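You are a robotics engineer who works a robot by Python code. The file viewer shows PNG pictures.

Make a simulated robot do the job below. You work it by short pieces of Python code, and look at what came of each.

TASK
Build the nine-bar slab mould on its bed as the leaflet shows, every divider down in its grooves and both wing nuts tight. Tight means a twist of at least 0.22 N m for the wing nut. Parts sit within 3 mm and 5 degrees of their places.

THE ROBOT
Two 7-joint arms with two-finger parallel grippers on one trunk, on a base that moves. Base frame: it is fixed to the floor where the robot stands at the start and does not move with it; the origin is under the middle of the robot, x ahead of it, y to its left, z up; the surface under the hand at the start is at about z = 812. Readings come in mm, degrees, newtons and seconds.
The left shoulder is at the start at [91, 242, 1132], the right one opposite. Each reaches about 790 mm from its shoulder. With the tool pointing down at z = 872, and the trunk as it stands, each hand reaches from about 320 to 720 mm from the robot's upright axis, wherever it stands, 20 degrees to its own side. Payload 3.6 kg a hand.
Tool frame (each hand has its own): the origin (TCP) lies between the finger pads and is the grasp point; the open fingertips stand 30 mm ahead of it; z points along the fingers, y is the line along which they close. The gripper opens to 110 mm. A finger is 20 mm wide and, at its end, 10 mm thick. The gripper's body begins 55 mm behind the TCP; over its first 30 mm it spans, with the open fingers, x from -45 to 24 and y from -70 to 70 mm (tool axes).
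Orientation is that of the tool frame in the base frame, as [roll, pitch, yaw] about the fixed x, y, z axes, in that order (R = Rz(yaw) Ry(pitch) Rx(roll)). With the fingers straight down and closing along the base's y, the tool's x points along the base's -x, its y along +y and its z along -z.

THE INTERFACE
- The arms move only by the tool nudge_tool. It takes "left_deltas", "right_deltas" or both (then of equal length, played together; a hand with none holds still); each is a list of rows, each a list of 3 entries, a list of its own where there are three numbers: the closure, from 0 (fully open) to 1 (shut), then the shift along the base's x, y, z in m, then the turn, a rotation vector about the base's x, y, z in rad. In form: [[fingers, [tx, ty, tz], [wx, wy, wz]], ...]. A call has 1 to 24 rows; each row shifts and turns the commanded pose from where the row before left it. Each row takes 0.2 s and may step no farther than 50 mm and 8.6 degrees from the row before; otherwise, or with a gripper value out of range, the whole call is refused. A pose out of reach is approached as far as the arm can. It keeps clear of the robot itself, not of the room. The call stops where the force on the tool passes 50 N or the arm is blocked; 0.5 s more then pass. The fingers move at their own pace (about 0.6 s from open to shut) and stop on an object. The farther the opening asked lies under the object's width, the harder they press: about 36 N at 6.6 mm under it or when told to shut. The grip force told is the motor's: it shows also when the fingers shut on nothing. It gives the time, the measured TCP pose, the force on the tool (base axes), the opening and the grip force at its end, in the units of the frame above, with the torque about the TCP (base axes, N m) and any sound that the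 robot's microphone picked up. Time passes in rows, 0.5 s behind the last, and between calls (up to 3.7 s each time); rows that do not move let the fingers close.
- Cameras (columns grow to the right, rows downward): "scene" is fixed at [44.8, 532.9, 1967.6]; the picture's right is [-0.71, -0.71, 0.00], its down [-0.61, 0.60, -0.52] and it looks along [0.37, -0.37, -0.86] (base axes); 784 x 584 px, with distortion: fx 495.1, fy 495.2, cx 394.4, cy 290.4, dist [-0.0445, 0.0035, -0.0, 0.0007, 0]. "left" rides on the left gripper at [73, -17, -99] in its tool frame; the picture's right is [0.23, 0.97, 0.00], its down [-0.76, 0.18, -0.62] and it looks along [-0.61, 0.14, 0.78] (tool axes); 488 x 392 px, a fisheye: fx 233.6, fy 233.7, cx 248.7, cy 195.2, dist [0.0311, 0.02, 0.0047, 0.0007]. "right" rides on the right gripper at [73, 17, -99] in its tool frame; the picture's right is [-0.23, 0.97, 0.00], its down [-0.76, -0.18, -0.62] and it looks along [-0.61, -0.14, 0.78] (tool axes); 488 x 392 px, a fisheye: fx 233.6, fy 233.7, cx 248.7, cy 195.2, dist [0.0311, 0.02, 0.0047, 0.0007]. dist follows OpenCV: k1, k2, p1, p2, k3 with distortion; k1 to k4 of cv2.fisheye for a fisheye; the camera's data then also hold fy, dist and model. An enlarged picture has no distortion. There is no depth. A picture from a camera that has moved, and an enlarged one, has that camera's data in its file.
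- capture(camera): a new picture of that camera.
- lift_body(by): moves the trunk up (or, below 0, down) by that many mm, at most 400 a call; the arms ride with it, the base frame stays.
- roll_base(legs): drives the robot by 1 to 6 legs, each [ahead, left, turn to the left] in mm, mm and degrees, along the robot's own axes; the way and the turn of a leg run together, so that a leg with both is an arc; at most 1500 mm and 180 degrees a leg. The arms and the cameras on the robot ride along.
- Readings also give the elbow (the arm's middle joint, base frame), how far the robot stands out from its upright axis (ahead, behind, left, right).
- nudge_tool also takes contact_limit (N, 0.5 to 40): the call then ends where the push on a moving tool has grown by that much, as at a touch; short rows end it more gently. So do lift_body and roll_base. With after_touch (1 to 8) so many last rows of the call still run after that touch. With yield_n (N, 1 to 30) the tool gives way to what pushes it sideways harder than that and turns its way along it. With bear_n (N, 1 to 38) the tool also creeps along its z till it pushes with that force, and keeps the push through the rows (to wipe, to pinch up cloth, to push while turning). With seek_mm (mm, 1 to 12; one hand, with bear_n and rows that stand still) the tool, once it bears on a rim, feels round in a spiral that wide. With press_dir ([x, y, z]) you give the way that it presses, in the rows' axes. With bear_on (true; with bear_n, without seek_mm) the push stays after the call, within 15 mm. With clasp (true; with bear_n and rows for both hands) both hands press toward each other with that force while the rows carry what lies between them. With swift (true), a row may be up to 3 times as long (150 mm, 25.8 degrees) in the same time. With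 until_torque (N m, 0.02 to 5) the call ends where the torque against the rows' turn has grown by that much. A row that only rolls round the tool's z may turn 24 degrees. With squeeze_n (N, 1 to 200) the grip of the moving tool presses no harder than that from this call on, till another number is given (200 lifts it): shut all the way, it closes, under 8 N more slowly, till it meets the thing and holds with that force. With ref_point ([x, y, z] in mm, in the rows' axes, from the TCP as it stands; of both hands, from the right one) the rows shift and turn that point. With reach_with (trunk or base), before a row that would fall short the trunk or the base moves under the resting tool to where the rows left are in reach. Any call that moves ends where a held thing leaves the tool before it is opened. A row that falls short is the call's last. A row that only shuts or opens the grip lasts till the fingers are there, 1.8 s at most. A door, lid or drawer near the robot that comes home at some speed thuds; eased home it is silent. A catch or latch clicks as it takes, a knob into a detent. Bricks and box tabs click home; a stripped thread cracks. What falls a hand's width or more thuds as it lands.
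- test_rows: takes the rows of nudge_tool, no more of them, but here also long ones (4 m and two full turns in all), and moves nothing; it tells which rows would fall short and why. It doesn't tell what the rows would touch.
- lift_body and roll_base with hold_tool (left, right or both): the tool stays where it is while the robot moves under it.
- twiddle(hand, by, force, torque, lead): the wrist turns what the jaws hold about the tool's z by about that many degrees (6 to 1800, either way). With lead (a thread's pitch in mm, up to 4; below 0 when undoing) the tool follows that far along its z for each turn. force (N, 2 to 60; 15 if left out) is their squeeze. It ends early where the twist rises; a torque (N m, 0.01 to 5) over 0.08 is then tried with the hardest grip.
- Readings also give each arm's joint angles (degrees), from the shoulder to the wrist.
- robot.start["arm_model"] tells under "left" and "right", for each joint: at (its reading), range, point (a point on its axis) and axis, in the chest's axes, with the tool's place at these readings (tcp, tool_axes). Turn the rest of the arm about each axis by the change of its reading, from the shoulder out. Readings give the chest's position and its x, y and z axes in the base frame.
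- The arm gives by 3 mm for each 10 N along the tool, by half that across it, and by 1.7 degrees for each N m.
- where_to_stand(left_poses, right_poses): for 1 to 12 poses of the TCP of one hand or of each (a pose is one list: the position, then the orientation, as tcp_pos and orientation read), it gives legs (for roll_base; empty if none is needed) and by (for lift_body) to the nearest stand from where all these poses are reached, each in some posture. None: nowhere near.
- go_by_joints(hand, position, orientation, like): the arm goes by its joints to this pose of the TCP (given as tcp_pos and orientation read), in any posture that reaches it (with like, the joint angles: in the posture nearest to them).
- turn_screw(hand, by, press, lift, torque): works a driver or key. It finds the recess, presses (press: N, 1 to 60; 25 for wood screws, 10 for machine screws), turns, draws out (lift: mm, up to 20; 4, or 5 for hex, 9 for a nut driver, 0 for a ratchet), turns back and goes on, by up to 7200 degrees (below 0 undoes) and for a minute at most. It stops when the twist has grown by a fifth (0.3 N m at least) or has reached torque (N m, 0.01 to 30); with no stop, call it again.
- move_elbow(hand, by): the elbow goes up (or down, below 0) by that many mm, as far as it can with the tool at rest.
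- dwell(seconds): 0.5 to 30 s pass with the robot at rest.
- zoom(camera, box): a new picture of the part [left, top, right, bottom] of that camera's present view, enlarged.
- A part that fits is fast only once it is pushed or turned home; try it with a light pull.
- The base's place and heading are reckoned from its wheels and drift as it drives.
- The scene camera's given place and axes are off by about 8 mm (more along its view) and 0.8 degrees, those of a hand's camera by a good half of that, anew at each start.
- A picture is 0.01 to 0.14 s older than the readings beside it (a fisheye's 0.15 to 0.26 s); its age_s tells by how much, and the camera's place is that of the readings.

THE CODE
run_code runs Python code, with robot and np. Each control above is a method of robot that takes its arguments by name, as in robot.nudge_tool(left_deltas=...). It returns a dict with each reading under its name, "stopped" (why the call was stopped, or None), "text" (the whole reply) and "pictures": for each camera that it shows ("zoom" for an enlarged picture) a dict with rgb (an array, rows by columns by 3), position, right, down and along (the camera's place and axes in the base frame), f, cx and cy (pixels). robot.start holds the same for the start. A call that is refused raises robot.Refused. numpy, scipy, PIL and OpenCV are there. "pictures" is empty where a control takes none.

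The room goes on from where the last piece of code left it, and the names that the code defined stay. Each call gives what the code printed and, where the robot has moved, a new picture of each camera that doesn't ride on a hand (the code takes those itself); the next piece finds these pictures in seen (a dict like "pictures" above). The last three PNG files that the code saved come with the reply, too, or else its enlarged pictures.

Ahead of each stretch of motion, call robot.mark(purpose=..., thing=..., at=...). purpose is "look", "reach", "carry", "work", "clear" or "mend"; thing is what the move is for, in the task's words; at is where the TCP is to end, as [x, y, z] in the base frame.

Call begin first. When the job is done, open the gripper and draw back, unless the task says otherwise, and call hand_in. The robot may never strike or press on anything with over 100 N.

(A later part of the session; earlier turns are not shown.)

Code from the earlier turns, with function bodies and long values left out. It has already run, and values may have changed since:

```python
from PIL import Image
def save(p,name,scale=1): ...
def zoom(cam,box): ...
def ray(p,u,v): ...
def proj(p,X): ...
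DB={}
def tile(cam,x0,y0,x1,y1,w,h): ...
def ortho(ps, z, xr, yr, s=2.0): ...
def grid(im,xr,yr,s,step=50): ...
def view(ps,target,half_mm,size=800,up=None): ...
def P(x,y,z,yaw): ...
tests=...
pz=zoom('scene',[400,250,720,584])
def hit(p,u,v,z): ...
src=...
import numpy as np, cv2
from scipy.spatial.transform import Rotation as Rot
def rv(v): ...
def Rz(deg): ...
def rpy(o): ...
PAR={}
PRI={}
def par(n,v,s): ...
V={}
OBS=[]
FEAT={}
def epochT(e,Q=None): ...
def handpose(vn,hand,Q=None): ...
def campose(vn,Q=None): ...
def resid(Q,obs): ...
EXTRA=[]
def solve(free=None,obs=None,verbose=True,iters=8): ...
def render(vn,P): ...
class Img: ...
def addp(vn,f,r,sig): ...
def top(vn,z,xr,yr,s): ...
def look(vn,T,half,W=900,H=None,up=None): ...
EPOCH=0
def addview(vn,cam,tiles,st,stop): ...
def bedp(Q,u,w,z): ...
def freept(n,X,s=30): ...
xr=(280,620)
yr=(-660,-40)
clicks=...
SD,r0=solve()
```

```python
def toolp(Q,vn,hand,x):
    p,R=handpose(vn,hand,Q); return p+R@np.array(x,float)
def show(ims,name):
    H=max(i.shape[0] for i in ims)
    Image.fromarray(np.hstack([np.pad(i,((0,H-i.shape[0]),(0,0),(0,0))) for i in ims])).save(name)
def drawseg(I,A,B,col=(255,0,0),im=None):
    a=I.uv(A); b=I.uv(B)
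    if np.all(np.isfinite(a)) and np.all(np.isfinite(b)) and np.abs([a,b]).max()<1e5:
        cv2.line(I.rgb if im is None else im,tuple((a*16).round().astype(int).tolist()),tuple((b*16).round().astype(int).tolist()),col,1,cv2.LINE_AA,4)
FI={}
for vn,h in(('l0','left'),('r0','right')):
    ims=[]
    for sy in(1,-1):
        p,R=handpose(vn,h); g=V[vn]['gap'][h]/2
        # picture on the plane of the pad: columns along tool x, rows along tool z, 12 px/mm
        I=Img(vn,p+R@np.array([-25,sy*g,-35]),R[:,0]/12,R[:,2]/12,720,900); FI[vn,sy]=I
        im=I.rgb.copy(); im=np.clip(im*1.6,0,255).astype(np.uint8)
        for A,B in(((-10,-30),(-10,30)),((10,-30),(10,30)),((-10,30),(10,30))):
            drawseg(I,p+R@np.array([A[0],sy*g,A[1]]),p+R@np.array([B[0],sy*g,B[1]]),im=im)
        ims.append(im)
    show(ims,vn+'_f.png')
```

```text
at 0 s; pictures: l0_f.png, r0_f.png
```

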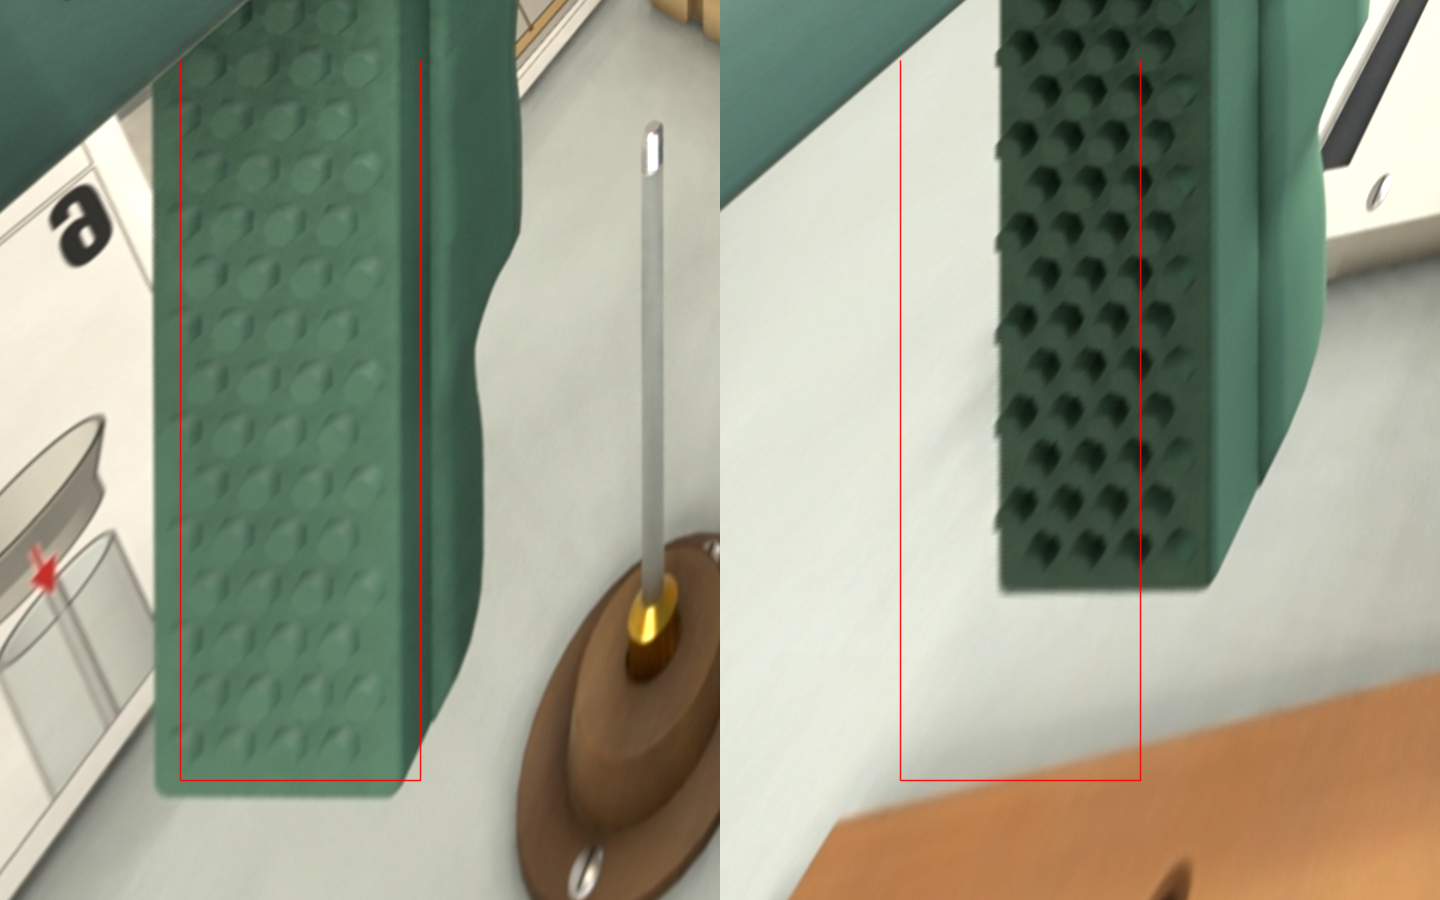

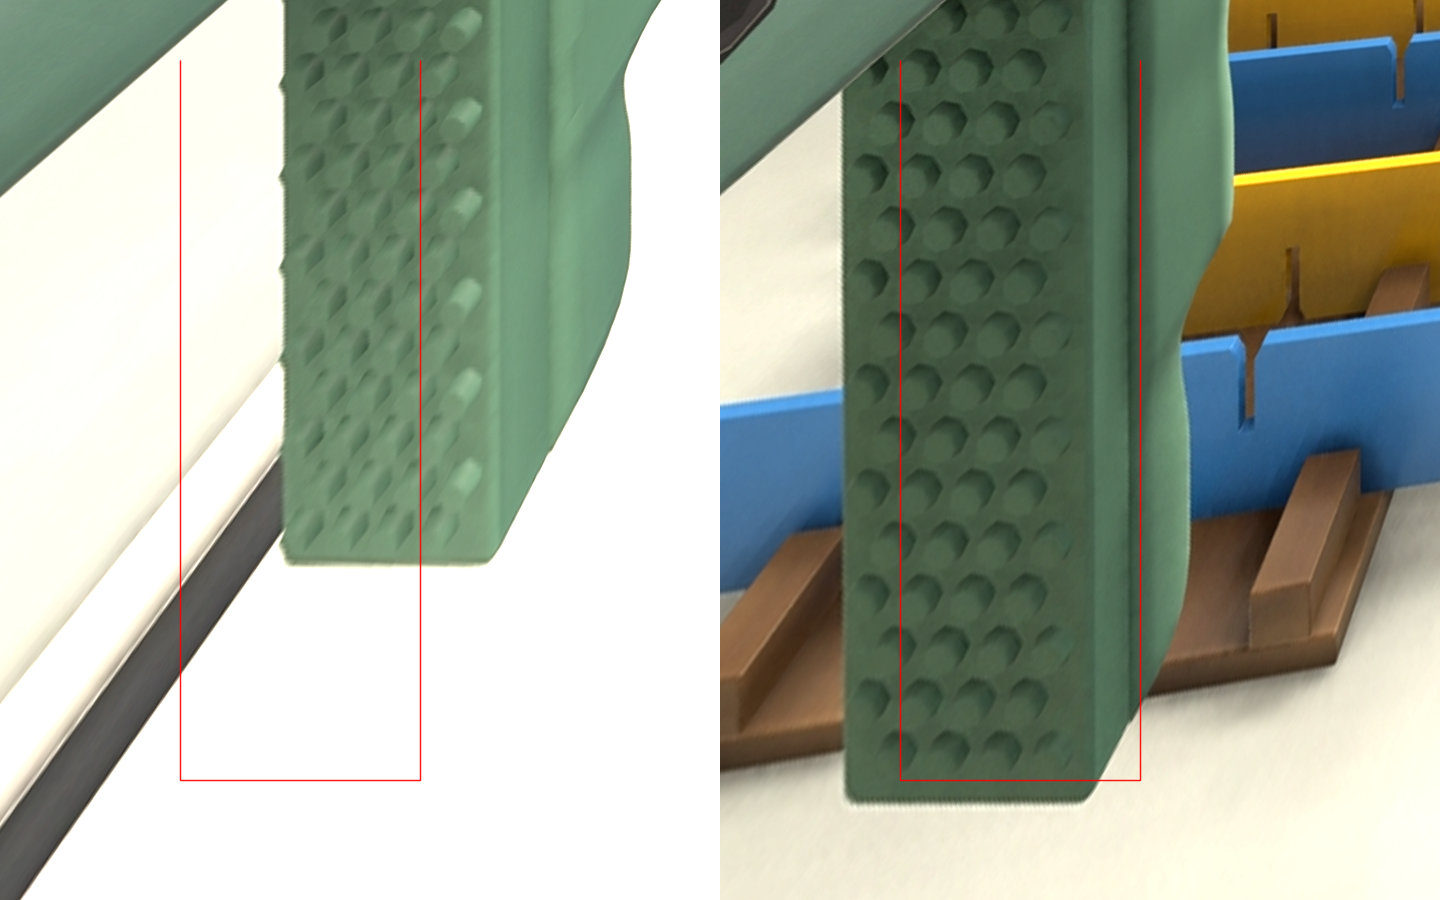

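```python
src2=r'''
from scipy.ndimage import gaussian_filter1d
def addl(vn,f,rays,sig,tag=''):
    c,R=campose(vn); X=np.asarray(FEAT[f](PAR,vn)); rays=np.array(rays)
    # distance to the line along each ray
    D=[]
    for r in rays:
        t=np.linalg.lstsq(np.stack([R@r,X[0]-X[1]],1),X[0]-c,rcond=None)[0]; D.append(abs(t[0]))
    OBS[:]=[o for o in OBS if not(o['v']==vn and o['f']==f and o.get('tag','')==tag)]
    OBS.append(dict(t='l',v=vn,f=f,r=rays,D=np.array(D),s=sig,tag=tag))
def obsl(I,f,uvs,sig=0.3): addl(I.vn,f,[I.rayc(*uv) for uv in uvs],sig)
def snap(vn,f,t0=0.05,t1=0.95,n=6,rng=1.5,sig=0.3,pol=0,minc=4,L=None,add=True,tag='',near=1.0):
    """find the picture edge next to a model edge; rng in mm across the view"""
    c,R=campose(vn); A,B=np.asarray(FEAT[f](PAR,vn)); e=B-A; ln=np.linalg.norm(e); e=e/ln
    L=min(6,(t1-t0)*ln/n) if L is None else L
    rays=[]; offs=[]; ts=t0+(t1-t0)*(np.arange(n)+.5)/n
    fmax=max(p['f'] for p in V[vn]['tiles'])
    Ps=[];meta=[]
    for t in ts:
        X=A+e*ln*t; d=X-c; D=np.linalg.norm(d); nn=np.cross(d/D,e); nn/=np.linalg.norm(nn)
        px=D/fmax; k=np.linspace(-1,1,81)*(rng+4*px)
        Ps.append(X+k[None,:,None]*nn+np.linspace(-L/2,L/2,9)[:,None,None]*e); meta.append((X,nn,px,k))
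    IM=render(vn,np.concatenate(Ps,0))
    for i,(X,nn,px,k) in enumerate(meta):
        im=IM[9*i:9*i+9]
        if (im.sum(-1)==0).any(): offs.append(np.nan); continue
        pr=im.mean(0); st=k[1]-k[0]
        g=gaussian_filter1d(pr,max(0.8*px/st,0.6),axis=0,order=1,mode='nearest')/st*px*3
        m=np.linalg.norm(g,axis=1)/np.sqrt(3)
        if pol: m=m*(np.sign(g.sum(1))==pol)
        sc=m*(np.abs(k)<=rng)*np.exp(-0.5*(k/(rng*near))**2)
        loc=np.r_[False,(m[1:-1]>=m[:-2])&(m[1:-1]>=m[2:]),False]
        j=np.argmax(sc*loc)
        if not loc[j] or m[j]<minc or abs(k[j])>rng: offs.append(np.nan); continue
        den=m[j-1]-2*m[j]+m[j+1]; o=k[j]+(0.5*(m[j-1]-m[j+1])/den*st if den<0 else 0)
        r=(X+o*nn-c)@R; rays.append(r/np.linalg.norm(r)); offs.append(o)
    if add and rays: addl(vn,f,rays,sig,tag)
    return np.array(offs)
def overlay(I,feats,col=(255,0,0),gain=1.0,dots=True):
    im=np.clip(I.rgb*gain,0,255).astype(np.uint8)
    for f in feats:
        X=np.asarray(FEAT[f](PAR,I.vn))
        if X.ndim==2: drawseg(I,X[0],X[1],col,im)
        else:
            uv=I.uv(X)
            if np.all(np.isfinite(uv)) and np.abs(uv).max()<1e5: cv2.drawMarker(im,(int(round(uv[0])),int(round(uv[1]))),col,cv2.MARKER_CROSS,9,1)
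    if dots:
        c,R=campose(I.vn)
        for o in OBS:
            if o['v']==I.vn and o['f'] in feats:
                for r in np.atleast_2d(o['r']):
                    uv=I.uv(c+R@r*300)
                    if np.all(np.isfinite(uv)) and np.abs(uv).max()<1e5: cv2.circle(im,(int(round(uv[0])),int(round(uv[1]))),2,(0,255,255),-1)
    return im
def rep(keys,SD):
    for k in keys: print(k,PAR[k],'+-',SD.get(k))
def bad(r0,th=2.5,obs=None):
    for o,r in zip(OBS if obs is None else obs,r0):
        if np.abs(r).max()>th: print('  off:',o['v'],o['f'],r*o['s'])
def drop(vn,*fs):
    OBS[:]=[o for o in OBS if not(o['v']==vn and (not fs or o['f'] in fs))]
'''
open('ba2.py','w').write(src2); exec(src2)
par('fing',[0.8,10,30],[0.8,0.3,1.0])
def fingedge(Q,vn,hand,sy,kind):
    p,R=handpose(vn,hand,Q); dy,wx,zt=Q['fing']; y=sy*(V[vn]['gap'][hand]/2+dy)
    pts={'m':((-wx,-25),(-wx,zt-2)),'p':((wx,-25),(wx,zt-2)),'t':((-wx+2,zt),(wx-2,zt))}[kind]
    return np.array([p+R@np.array([a,y,b]) for a,b in pts])
for h in('left','right'):
    for sy in(1,-1):
        for kind in 'mpt': FEAT['f_%s%d%s'%(h,sy,kind)]=lambda Q,vn,h=h,sy=sy,kind=kind: fingedge(Q,vn,h,sy,kind)
man={('l0',1):(154,401,797),('l0',-1):(281,492,591),('r0',1):(284,498,565),('r0',-1):(123,372,803)}
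for (vn,sy),(a,b,t) in man.items():
    I=FI[vn,sy]; h=V[vn]['cam']
    obsl(I,'f_%s%dm'%(h,sy),[(a,150),(a,t-40)],0.15); obsl(I,'f_%s%dp'%(h,sy),[(b,100),(b,t-40)],0.15); obsl(I,'f_%s%dt'%(h,sy),[(a+30,t),(b-30,t)],0.15)
SD,r0=solve(); rep(['c_scene','c_left','c_right','bed','bedd','tz','fing'],SD); bad(r0,1.5)
```

```text
iters 4 n 134 rms 0.49
c_scene [-2.36  2.96 -3.31 -0.51 -0.64 -0.1 ] +- [2.95 2.86 3.84 0.12 0.13 0.1 ]
c_left [ 2.07  2.51  1.88 -0.23 -0.34 -0.08] +- [0.27 0.55 1.03 0.1  0.1  0.07]
c_right [ -3.23  -0.57 -13.32   0.12  -0.03  -0.06] +- [0.38 0.59 1.1  0.11 0.13 0.08]
bed [ 442.53 -410.85  825.77    6.11] +- [0.89 0.64 1.03 0.09]
bedd [114.74 176.51  89.33 160.54  10.48 168.67  59.51 140.97  64.18] +- [0.27 0.4  0.2  0.33 0.1  0.35 0.17 0.3  0.33]
tz [810.21] +- [0.9]
fing [ 2.53 10.22 28.87] +- [0.46 0.1  0.9 ]
  off: r0 footL [0.22 0.69]
  off: r0 footR [0.07 0.61]
at 0 s; pictures: none, as the robot has not moved
```

```python
for k in('c_left','c_right'): PRI[k]=(np.zeros(6),np.array([3,3,10,.4,.4,.4]))
PRI['c_scene']=(np.zeros(6),np.array([6,6,18,.7,.7,.7])); PRI['tz']=(np.array([812.]),np.array([1.5]))
drop('r0','footL','footR')
SD,r0=solve(); rep(['c_scene','c_left','c_right','bed','bedd','tz','fing'],SD); bad(r0,1.5)
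xr=(210,610); yr=(270,590)
Ia=top('s0',858,xr,yr,2.8); Ib=top('l0',858,xr,yr,2.8)
show([grid(Ia.rgb,xr,yr,2.8),grid(Ib.rgb,xr,yr,2.8)],'a.png')
```

```text
iters 4 n 130 rms 0.43
c_scene [-2.47  3.   -4.77 -0.52 -0.66 -0.08] +- [2.98 2.92 4.09 0.12 0.13 0.1 ]
c_left [ 2.07  2.45  1.88 -0.23 -0.33 -0.08] +- [0.28 0.58 1.24 0.1  0.1  0.07]
c_right [ -3.16  -0.61 -13.33   0.12  -0.06  -0.06] +- [0.38 0.61 1.33 0.11 0.13 0.08]
bed [ 442.63 -411.1   825.11    6.11] +- [0.97 0.66 1.32 0.09]
bedd [114.86 176.68  89.42 160.72  10.49 168.86  59.58 141.07  64.35] +- [0.28 0.41 0.21 0.34 0.1  0.36 0.18 0.33 0.34]
tz [809.3] +- [1.27]
fing [ 2.55 10.22 28.95] +- [0.51 0.11 0.91]
at 0 s; pictures: a.png
```

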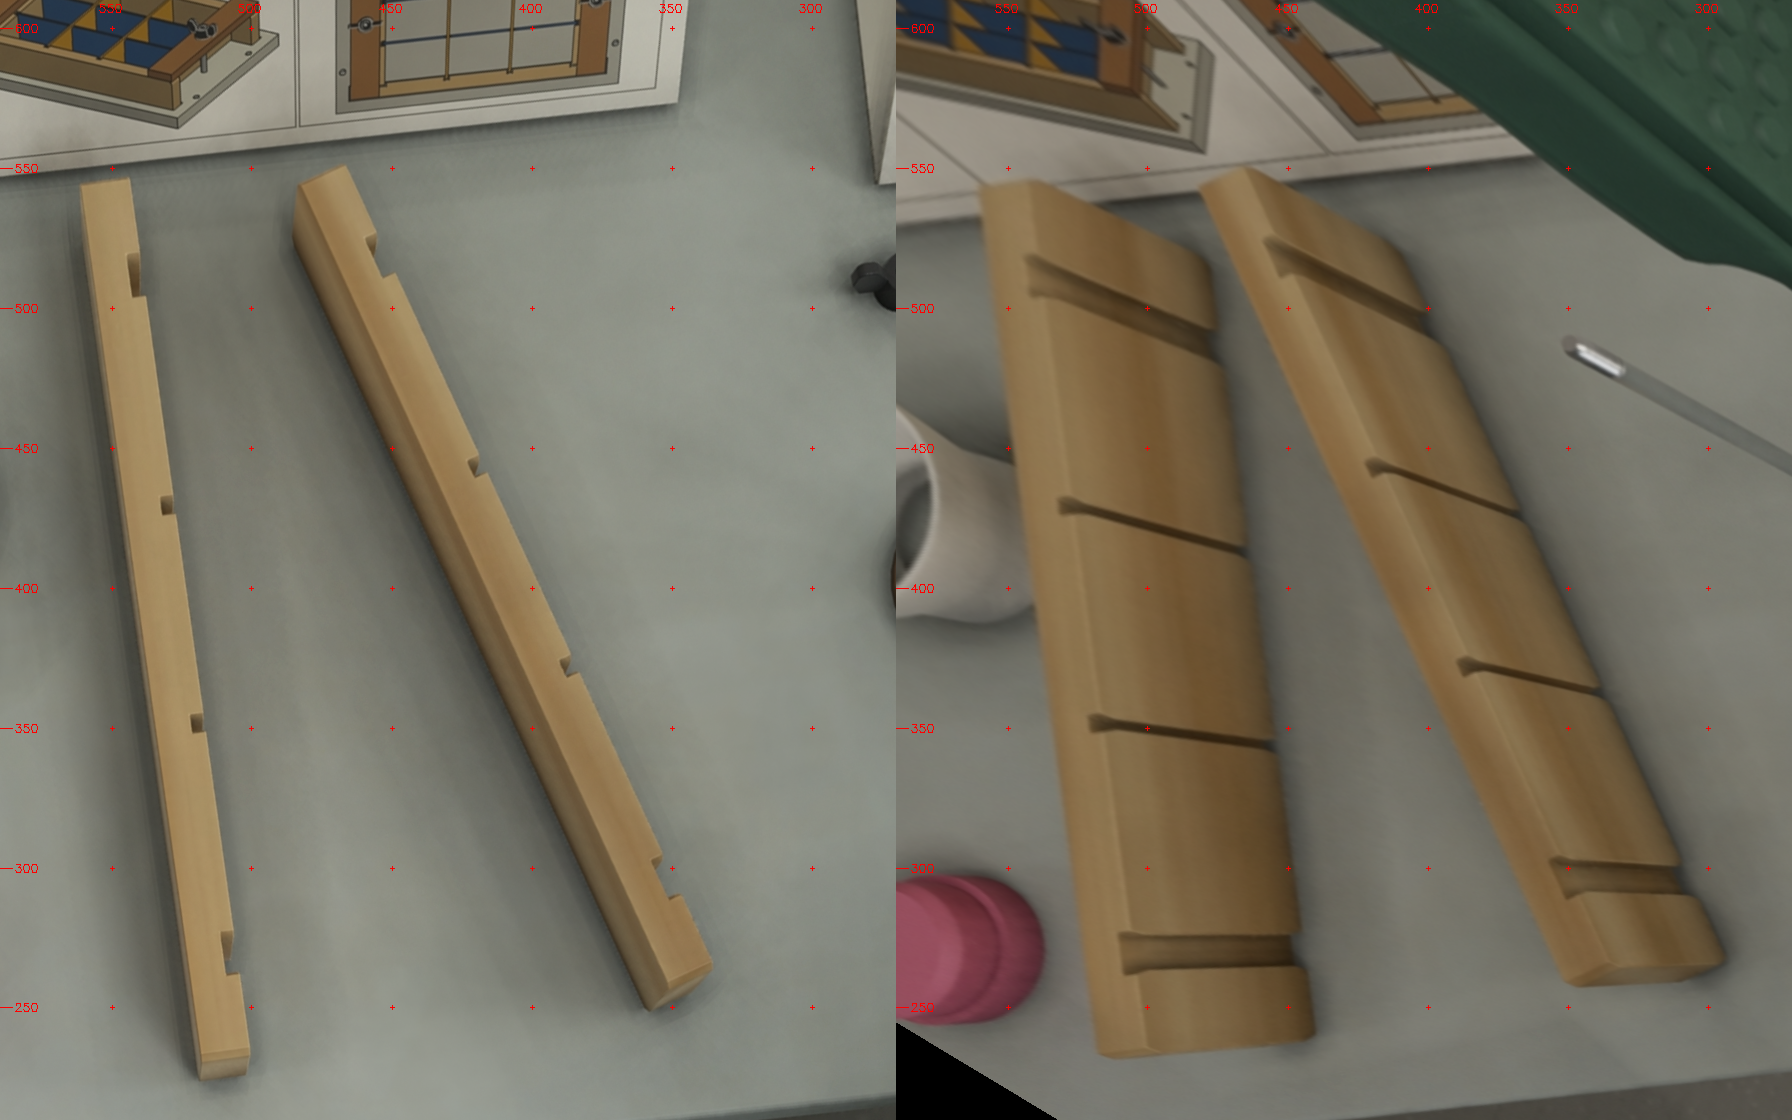

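```python
src3=r'''
LOC={}
def place(part,stop,kind,val,sig):
    n='%s@%d'%(part,stop); par(n,val,sig); LOC.setdefault(part,[]); LOC[part]=[l for l in LOC[part] if l[0]<stop]+[(stop,kind,n)]
RT=np.diag([1.,-1,-1])
def ppose(Q,vn,part,stop=None):
    stop=V[vn]['stop'] if stop is None else stop
    _,kind,n=[l for l in LOC[part] if l[0]<=stop][-1]; q=Q[n]
    Rl=Rz(q[5])@rv(np.radians([q[3],q[4],0]))
    if kind=='table': return np.array([q[0],q[1],Q['tz'][0]+Q[DIM[part]][2]+q[2]]),Rl
    if kind=='bed': return bedp(Q,*q[:3]),Rz(Q['bed'][3])@Rl
    p,R=handpose(vn,kind,Q); R=R@RT      # hand frame with z up
    return p+R@q[:3],R@Rl
DIM={}
def pfeat(part,name,fn):
    def F(Q,vn):
        p,R=ppose(Q,vn,part); return p+np.asarray(fn(Q[DIM[part]]),float)@R.T
    FEAT[part+'.'+name]=F
def boxpart(part,dim):
    DIM[part]=dim   # dim: half length, half thickness, height, ...; origin: middle of the top
    for ny,sy in(('+',1),('-',-1)):
        pfeat(part,'t'+ny,lambda d,sy=sy:[[-d[0]+4,sy*d[1],0],[d[0]-4,sy*d[1],0]])
        pfeat(part,'b'+ny,lambda d,sy=sy:[[-d[0]+4,sy*d[1],-d[2]],[d[0]-4,sy*d[1],-d[2]]])
        for nx,sx in(('+',1),('-',-1)):
            pfeat(part,'v'+nx+ny,lambda d,sx=sx,sy=sy:[[sx*d[0],sy*d[1],-4],[sx*d[0],sy*d[1],-d[2]+4]])
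def pf(part): return [f for f in FEAT if f.startswith(part+'.')]
# ---- arm model
AM=robot.start['arm_model']
def fk(hand,q):
    m=AM[hand]; R=np.eye(3); t=np.zeros(3); pts=[]; axs=[]
    for i in range(7):
        a=np.array(m['axis'][i]); a=a/np.linalg.norm(a); p=np.array(m['point'][i])
        pts.append(R@p+t); axs.append(R@a)
        Ri=rv(a*np.radians(q[i]-m['at'][i])); t=R@(p-Ri@p)+t; R=R@Ri
    return R@np.array(m['tcp'])+t, R@np.array(m['tool_axes']).T, np.array(pts), np.array(axs)
def chest(st=None,stand=None):
    st=robot.start if st is None else st
    p=np.array(st['chest position'],float); R=np.array(st['chest axes'],float).T
    if stand is not None:
        x,y,h=st['robot x, y, heading']; Rr=Rz(stand[2]-h)
        p=Rr@(p-[x,y,0])+[stand[0],stand[1],stand[3] if len(stand)>3 else 0]; R=Rr@R
    return p,R
def ikstep(hand,q,pos,R,ch,n=30,lim=True):
    cp,cR=ch; P=cR.T@(np.array(pos,float)-cp); Rt=cR.T@R; q=np.array(q,float); rg=np.array(AM[hand]['range'])
    for i in range(n):
        p,Rq,pts,axs=fk(hand,q); e=np.r_[P-p,200*Rot.from_matrix(Rt@Rq.T).as_rotvec()]
        if np.abs(e).max()<0.2: break
        J=np.concatenate([np.cross(axs,p-pts).T,200*axs.T]); d=J.T@np.linalg.solve(J@J.T+100*np.eye(6),e)
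        d=np.degrees(d); d*=min(1,25/np.abs(d).max()); q=q+d
        if lim: q=np.clip(q,rg[:,0],rg[:,1])
    return q,np.abs(e).max(),cp+cR@pts[3]
def allik(hand,pos,R,ch,N=60,seed=0):
    rng=np.random.default_rng(seed); rg=np.array(AM[hand]['range']); out=[]
    for i in range(N):
        q,e,el=ikstep(hand,rng.uniform(rg[:,0],rg[:,1]),pos,R,ch,40)
        if e<0.5: out.append((q,el))
    return out
def down(yaw): return rpy([180,0,yaw])
'''
open('ba3.py','w').write(src3); exec(src3)
par('dW',[159,9,48,39,2.2,122,6.2],[3,1,3,2,1,3,1]) # half length, half thickness, height, slot place, slot half width, housing place, half width
for w in('W1','W2'):
    boxpart(w,'dW')
    for i,(sx,a,b) in enumerate(((-1,5,6),(-1,3,4),(1,3,4),(1,5,6))):
        for ns,s in(('a',-1),('b',1)):
            pfeat(w,'g%d%s'%(i,ns),lambda d,sx=sx,a=a,b=b,s=s:[[sx*d[a]+s*d[b],d[1],-7],[sx*d[a]+s*d[b],d[1],-d[2]+3]])
place('W1',0,'table',[406,409.5,0,0,0,204.6],[10,10,.01,.01,.01,3]); place('W2',0,'table',[389,530.5,0,0,0,187.85],[10,10,.01,.01,.01,3])
Ia=look('l0',[400,470,835],190,1300,900); Ib=look('s0',[400,470,835],190,1300,900)
Image.fromarray(overlay(Ia,pf('W1')+pf('W2'),gain=1.4)).save('a.png'); Image.fromarray(overlay(Ib,pf('W1')+pf('W2'),gain=1.2)).save('b.png')
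r=robot.test_rows(left_deltas=[[0.5,[0.042,0.548,-0.28],[0,0,0.14]]]); print(r)
```

```text
{'stopped': None, 'text': 'every row is in reach', 'every row is in reach': '', 'pictures': {}}
at 0 s; pictures: scene, a.png, b.png
```

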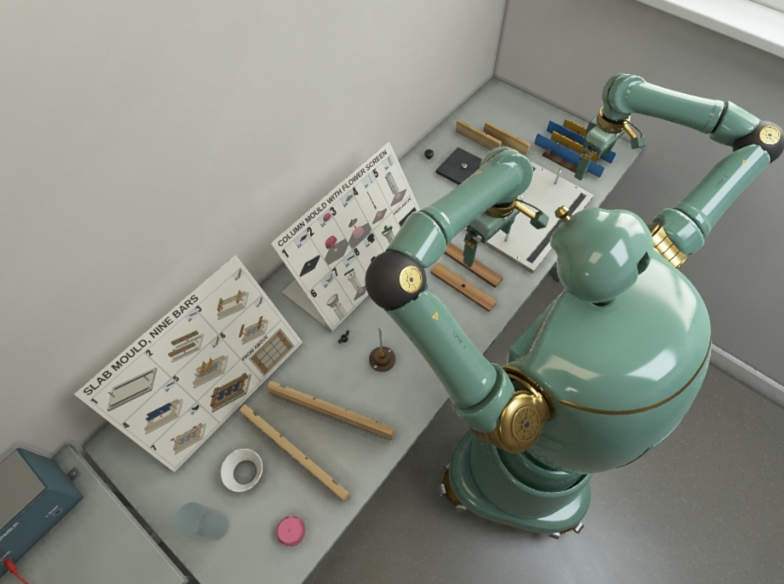

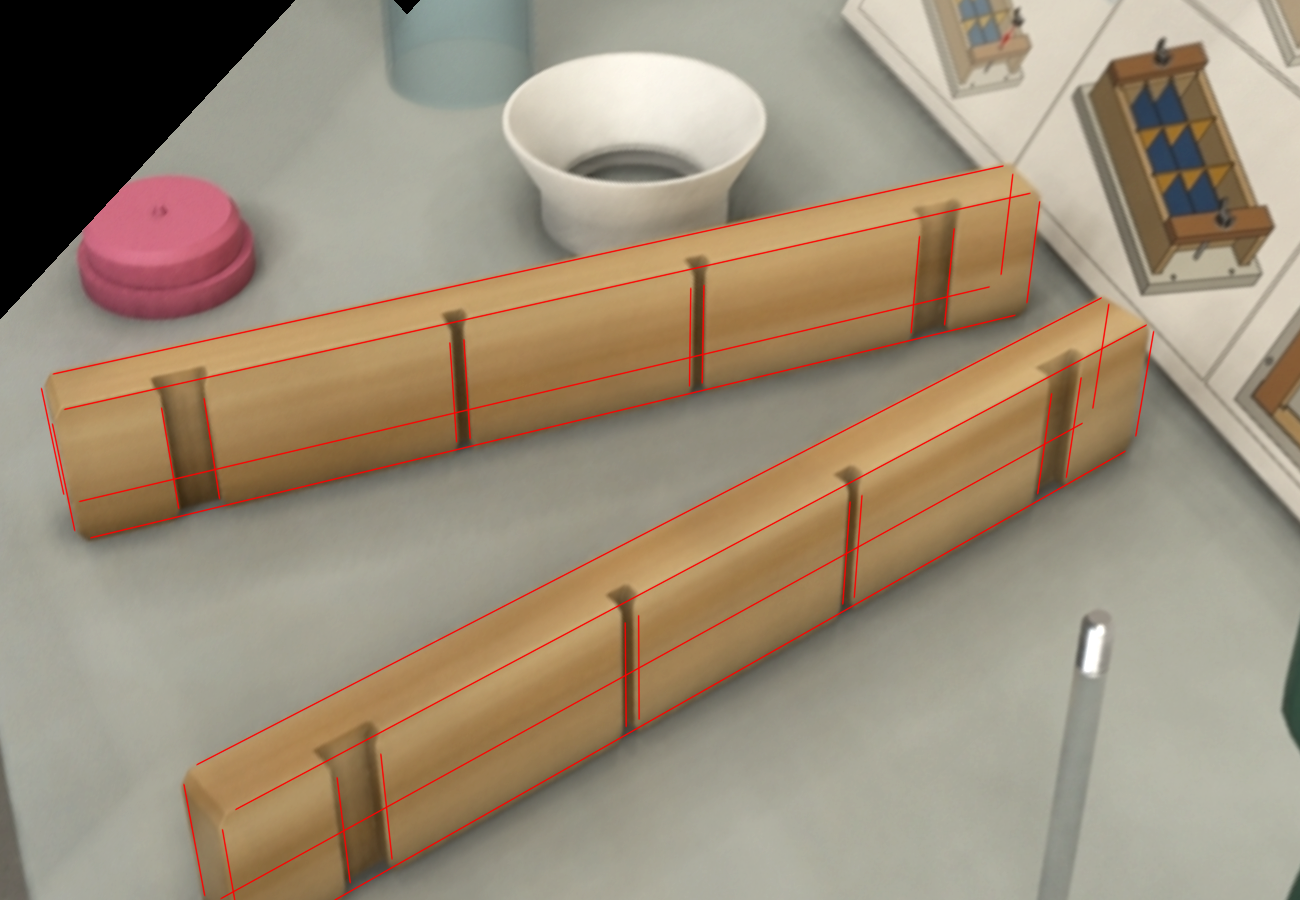

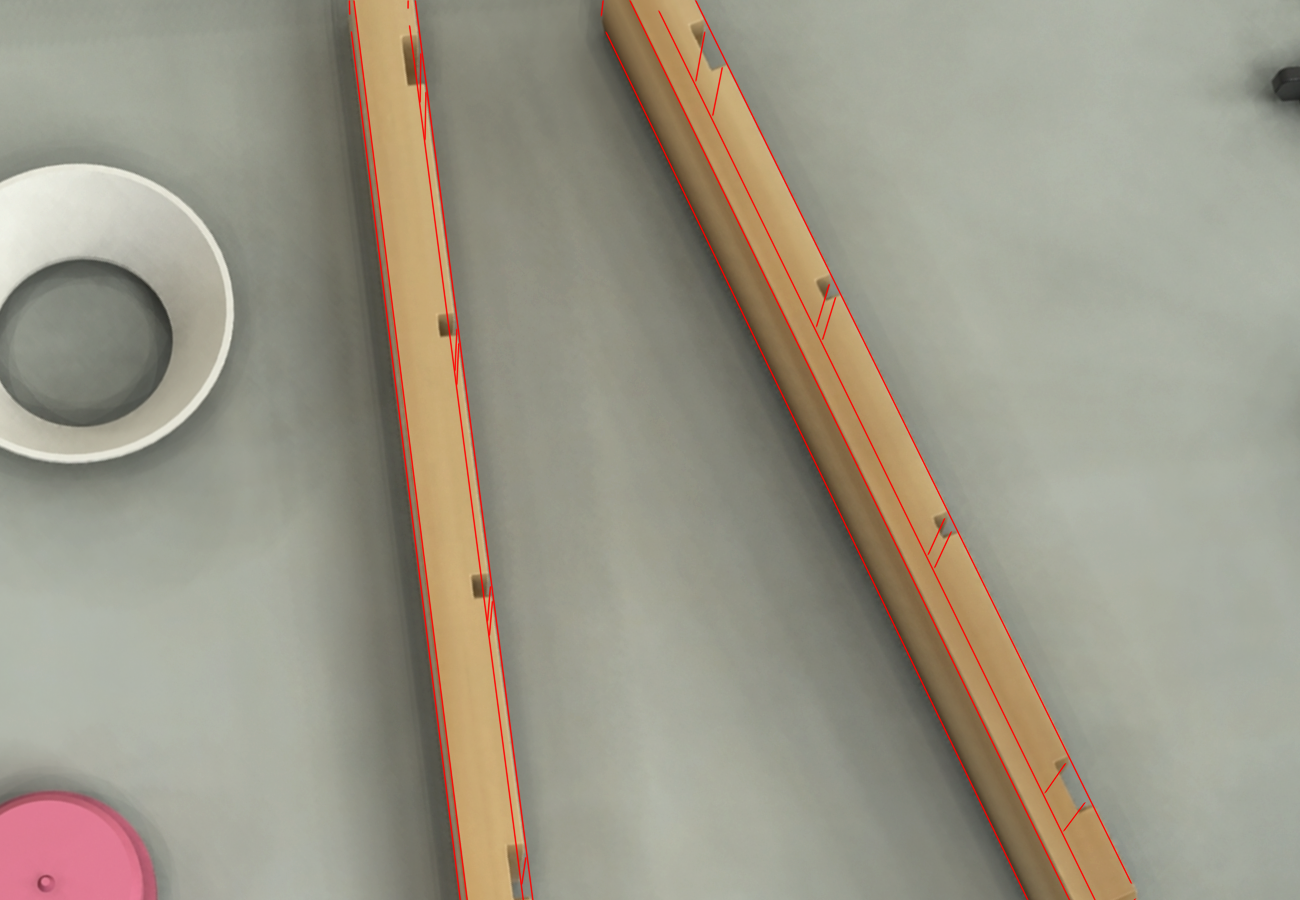

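```python
for it in range(2):
    rg=2.5 if it==0 else 1.2
    for w in('W1','W2'):
        for f in('t-','b+','v-+','v+-'): snap('l0',w+'.'+f,rng=rg,sig=0.5,n=4 if f[0]!='v' else 2)
        for i in range(4):
            if i in (0,3) or it>0:
                for s in 'ab': snap('l0',w+'.g%d%s'%(i,s),t0=0.1,t1=0.7,rng=min(rg,1.8),sig=0.5,n=2)
        snap('s0',w+'.t+',0.15,0.85,rng=rg,sig=0.4,n=4); 
    snap('s0','W1.b-',rng=rg,sig=0.5,n=4); snap('s0','W1.t-',rng=rg,sig=0.5,n=4)
    SD,r0=solve()
rep(['c_scene','c_left','c_right','bed','bedd','tz','fing','dW','W1@0','W2@0'],SD); bad(r0,2)
# room wall and sill
I=Img('s0',*(lambda c,R:(c+R@np.array([-394.4/495.1,-290.4/495.1,1])*1000,R[:,0]*1000/495.1,R[:,1]*1000/495.1))(*campose('s0')),4,4)
cs,Rs=campose('s0')
def sray(p,u,v): return Rs@np.array([(u-p['cx'])/p['f'],(v-p['cy'])/p['f'],1])
def shit(p,u,v,z): d=sray(p,u,v); return cs+d*(z-cs[2])/d[2]
print('skirting foot',shit(pz,975/1.5,290/1.5,0),shit(pz,1170/1.5,405/1.5,0))
pw=zoom('scene',[470,0,784,234]); save(pw,'a.png',1.5)
print(fk('left',robot.start['left_joint angles'])[0])
```

```text
iters 6 n 186 rms 0.62
iters 4 n 200 rms 0.47
c_scene [-2.9   4.96 -2.29 -0.46 -0.61 -0.13] +- [2.9  2.47 3.36 0.1  0.12 0.09]
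c_left [ 2.03  2.55  1.8  -0.21 -0.32 -0.08] +- [0.27 0.58 1.22 0.1  0.1  0.07]
c_right [ -3.21  -0.56 -13.4    0.14  -0.04  -0.07] +- [0.38 0.61 1.32 0.11 0.13 0.08]
bed [ 442.46 -411.02  825.16    6.13] +- [0.95 0.65 1.31 0.09]
bedd [114.81 176.64  89.38 160.7   10.48 168.84  59.56 141.03  64.34] +- [0.27 0.39 0.21 0.33 0.1  0.35 0.17 0.32 0.34]
tz [809.28] +- [1.25]
fing [ 2.57 10.23 28.92] +- [0.51 0.11 0.91]
dW [158.6    8.73  49.51  39.17   1.89 121.99   6.32] +- [0.47 0.14 0.49 0.18 0.15 0.36 0.15]
W1@0 [404.54 408.56   0.    -0.     0.   204.7 ] +- [1.16 1.37 0.01 0.01 0.01 0.11]
W2@0 [389.14 529.76  -0.     0.     0.   187.94] +- [1.27 1.71 0.01 0.01 0.01 0.16]
skirting foot [-331.25 -988.53    0.  ] [ -640.34 -1024.25     0.  ]
[267.68 -17.13  67.47]
at 0 s; pictures: a.png
```

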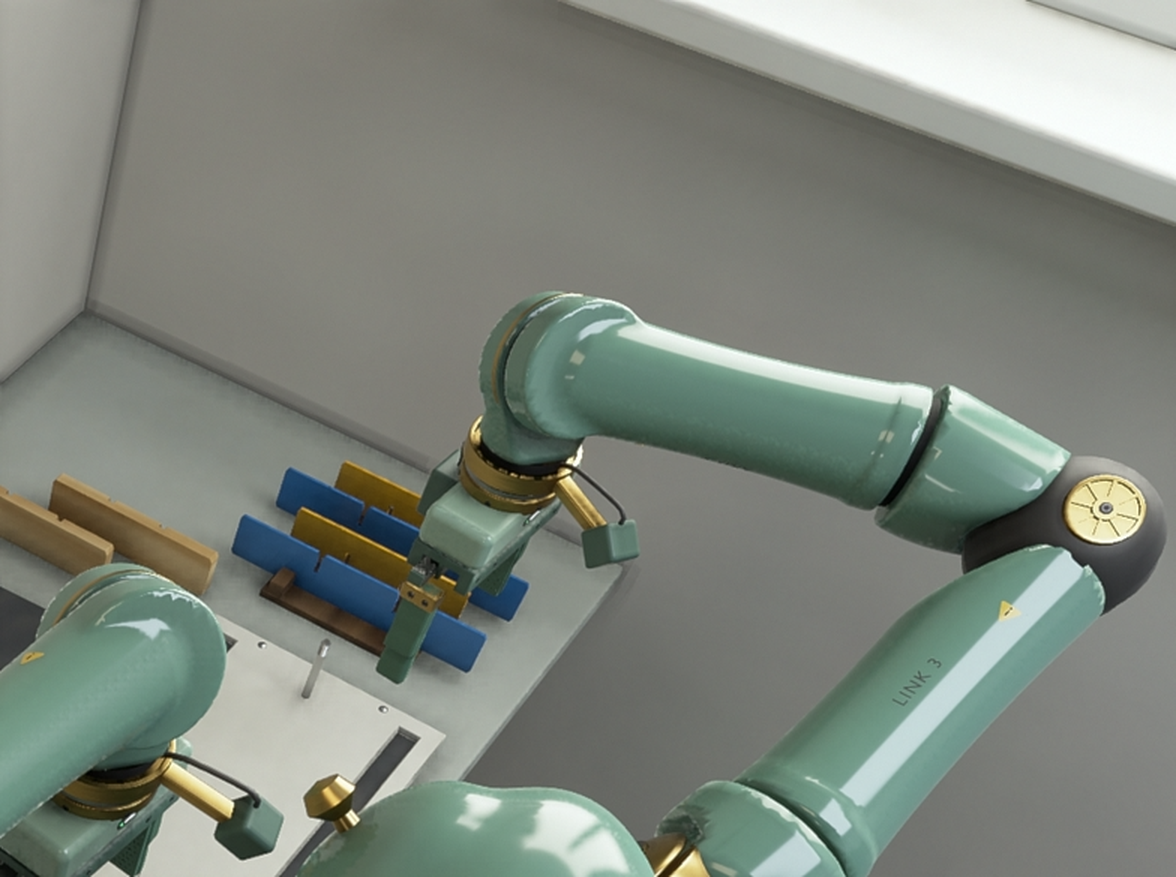

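```python
nrm=np.array([-np.sin(np.radians(6.1)),np.cos(np.radians(6.1)),0])
print('table corners',shit(pw,622/1.5,563/1.5,809.3),shit(pw,90/1.5,312/1.5,809.3))
w0=nrm@shit(pw,622/1.5,563/1.5,809.3); print('table end w',w0,'skirt w',nrm@np.array([-331,-988.5,0]))
for off in(0,40,80):
    for uv in((558,0),(1176,228)):
        d=sray(pw,uv[0]/1.5,uv[1]/1.5); t=(-960+off-nrm@cs)/(nrm@d); print(off,cs+t*d)
for stand in [(75,-330,6),(85,-300,0)]:
    ch=chest(None,stand); print('STAND',stand)
    for h,nm,pos,yaw in [('left','W1',(405,409,855),204.7),('left','near',(354,-420,865),276),('left','near',(354,-420,865),96),('left','far',(531,-402,865),96),('left','far',(531,-402,865),276),('left','nut',(508,270,840),100),('left','nut',(508,270,840),280),
        ('right','E2',(750,-555,855),186),('right','div',(515,-790,865),186),('right','endL',(430,-290,870),186),('right','endR',(455,-532,870),6),('right','blue',(472,-408,880),96),('right','blue',(472,-408,880),276)]:
        s=allik(h,pos,down(yaw),ch,40)
        s=[a for a in s if a[0][5]<0]
        s.sort(key=lambda a:a[1][2])
        print(h,nm,yaw,len(s))
        for a in ([s[0],s[len(s)//2],s[-1]] if s else []): print('     ',a[0].round(),a[1].round())
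```

```text
table corners [ 355.28 -905.2   809.3 ] [ 932.8  -841.33  809.3 ]
table end w -937.8302877545789 skirt w -947.7296501633796
0 [ 604.79 -900.83 1217.9 ]
0 [ 149.77 -949.46 1217.36]
40 [ 589.73 -862.22 1238.  ]
40 [ 146.91 -909.54 1237.47]
80 [ 574.66 -823.6  1258.09]
80 [ 144.05 -869.62 1257.58]
STAND (75, -330, 6)
left W1 204.7 13
      [  60.   37.   51.   51.   30. -135.    5.] [299. 145. 990.]
      [-58. 106.  35.  51. 140. -79.  10.] [ 206.  224. 1145.]
      [ -52.  127.  -20.   51. -164.  -64.  -19.] [ 283.  190. 1189.]
left near 276 0
left near 96 3
      [  59.  -13.  -78.  105.  125. -164.   88.] [ 368. -157.  936.]
      [  59.  -13.  -78.  105.  125. -164.   88.] [ 368. -157.  936.]
      [  59.  -13.  -78.  105.  125. -164.   88.] [ 368. -157.  936.]
left far 96 4
      [  55.  -23.  -46.   74.   94. -164.   41.] [ 356. -200.  944.]
      [  55.  -23.  -46.   74.   94. -164.   41.] [ 356. -200.  944.]
      [ 107.  -13. -112.   74.  126.  -82.   17.] [ 442. -144. 1151.]
left far 276 1
      [  55.  -23.  -46.   74.   94. -164. -139.] [ 356. -200.  944.]
      [  55.  -23.  -46.   74.   94. -164. -139.] [ 356. -200.  944.]
      [  55.  -23.  -46.   74.   94. -164. -139.] [ 356. -200.  944.]
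left nut 100 7
      [  69.    7.   63.   71.    0. -132. -102.] [393.  10. 978.]
      [ 84.  70. -85.  71. 116. -92. -58.] [ 232.  215. 1096.]
      [ 118.   16.  138.   71. -116.  -59. -135.] [ 410.   56. 1198.]
left nut 280 10
      [  47.   31.   21.   71.   77. -154.  129.] [291. 104. 933.]
      [106.   7. 118.  71. -83. -77.  42.] [ 434.   14. 1144.]
      [-53. 121.  23.  71. 140. -64. 105.] [ 274.  195. 1184.]
right E2 186 9
      [  69.    3.    6.   49.   47. -136.   44.] [ 466. -552.  990.]
      [  73.   20.  -35.   49.   85. -126.   56.] [ 470. -622. 1012.]
      [ 108.  -12.  133.   49. -103.  -77.   -5.] [ 490. -484. 1151.]
right div 186 12
      [  60.   -4.   63.  106.   23. -164.   -8.] [ 430. -541.  935.]
      [ 145.   91. -147.  106.  113.  -92.   44.] [ 245. -870. 1122.]
      [-27. 143. -25. 106. 164. -29. -14.] [ 378. -740. 1305.]
right endL 186 5
      [  61.    8.  -67.  115.  131. -164.  164.] [ 433. -553.  939.]
      [  62.    8.  -68.  115.  128. -160.  161.] [ 437. -555.  943.]
      [ 138.  -11. -137.  115.  128.  -37.  104.] [ 433. -457. 1296.]
right endR 6 2
      [  37.   47.  -33.  136.  133. -160.  -48.] [ 330. -765.  941.]
      [  44.   53.  -41.  136.  122. -142.  -59.] [ 341. -783.  973.]
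      [  44.   53.  -41.  136.  122. -142.  -59.] [ 341. -783.  973.]
right blue 96 1
      [  58.   28.  -55.  125.  136. -164. -118.] [ 418. -664.  947.]
      [  58.   28.  -55.  125.  136. -164. -118.] [ 418. -664.  947.]
      [  58.   28.  -55.  125.  136. -164. -118.] [ 418. -664.  947.]
right blue 276 4
      [  58.   28.  -55.  125.  136. -164.   62.] [ 418. -664.  946.]
      [  58.   28.  -55.  125.  136. -164.   62.] [ 418. -664.  946.]
      [  58.   28.  -55.  125.  136. -164.   62.] [ 418. -664.  947.]
STAND (85, -300, 0)
left W1 204.7 11
      [  32.   45.   49.   68.   76. -155.   33.] [263. 177. 947.]
      [-61.  85.  57.  68. 121. -90.  24.] [ 171.  254. 1116.]
      [ -36.  125.  -39.   68. -164.  -52.  -26.] [ 308.  207. 1228.]
left near 276 0
left near 96 3
      [  59.  -14.  -78.  105.  125. -164.   94.] [ 394. -159.  936.]
      [  59.  -14.  -78.  105.  125. -164.   94.] [ 394. -159.  936.]
      [  59.  -14.  -78.  105.  125. -164.   94.] [ 394. -159.  936.]
left far 96 3
      [  57.  -18.  -50.   78.  102. -164.   52.] [ 392. -175.  942.]
      [  57.  -18.  -50.   78.  102. -164.   52.] [ 392. -175.  942.]
      [ 116.  -13. -122.   78.  133.  -70.   16.] [ 464. -155. 1190.]
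left far 276 1
      [  57.  -18.  -50.   78.  102. -164. -128.] [ 392. -175.  942.]
      [  57.  -18.  -50.   78.  102. -164. -128.] [ 392. -175.  942.]
      [  57.  -18.  -50.   78.  102. -164. -128.] [ 392. -175.  942.]
left nut 100 10
      [  30.   39.   24.   85.  102. -164.  -31.] [272. 145. 917.]
      [ 133.   80. -147.   85.  120.  -76.  -58.] [ 246.  245. 1150.]
      [ 124.   20.  136.   85. -115.  -51. -145.] [ 443.   66. 1226.]
left nut 280 11
      [  30.   39.   24.   85.  102. -164.  149.] [272. 145. 917.]
      [-66.  98.  56.  85. 117. -82. 125.] [ 238.  247. 1131.]
      [ -43.  144.  -27.   85. -164.  -39.   61.] [ 385.  135. 1255.]
right E2 186 9
      [  74.    1.   -0.   40.   46. -127.   38.] [ 462. -550. 1014.]
      [  79.   15.  -43.   40.   85. -118.   47.] [ 464. -601. 1036.]
      [ 106.  -13.  134.   40. -105.  -80.   -1.] [ 482. -495. 1136.]
right div 186 12
      [  60.   -4.   58.  100.   26. -164.   -4.] [ 417. -545.  937.]
      [  54.   81.  -52.  100.  113. -100.   42.] [ 234. -847. 1094.]
      [-32. 144. -18. 100. 164. -34. -14.] [ 362. -733. 1294.]
right endL 186 5
      [  61.    7.  -68.  116.  131. -164.  161.] [ 418. -552.  938.]
      [  61.    7.  -68.  116.  131. -164.  161.] [ 418. -552.  939.]
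      [ 124.   -0. -124.  116.  115.  -60.  116.] [ 466. -516. 1237.]
right endR 6 2
      [  40.   45.  -35.  133.  133. -161.  -53.] [ 307. -750.  940.]
      [  47.   50.  -44.  133.  122. -143.  -65.] [ 316. -770.  972.]
      [  47.   50.  -44.  133.  122. -143.  -65.] [ 316. -770.  972.]
right blue 96 1
      [  58.   26.  -56.  124.  136. -164. -123.] [ 396. -659.  947.]
      [  58.   26.  -56.  124.  136. -164. -123.] [ 396. -659.  947.]
      [  58.   26.  -56.  124.  136. -164. -123.] [ 396. -659.  947.]
right blue 276 4
      [  58.   26.  -56.  124.  136. -164.   57.] [ 396. -659.  947.]
      [  58.   26.  -56.  124.  136. -164.   57.] [ 396. -659.  947.]
      [  58.   26.  -56.  124.  136. -164.   57.] [ 396. -659.  947.]
at 0 s; pictures: none, as the robot has not moved
```

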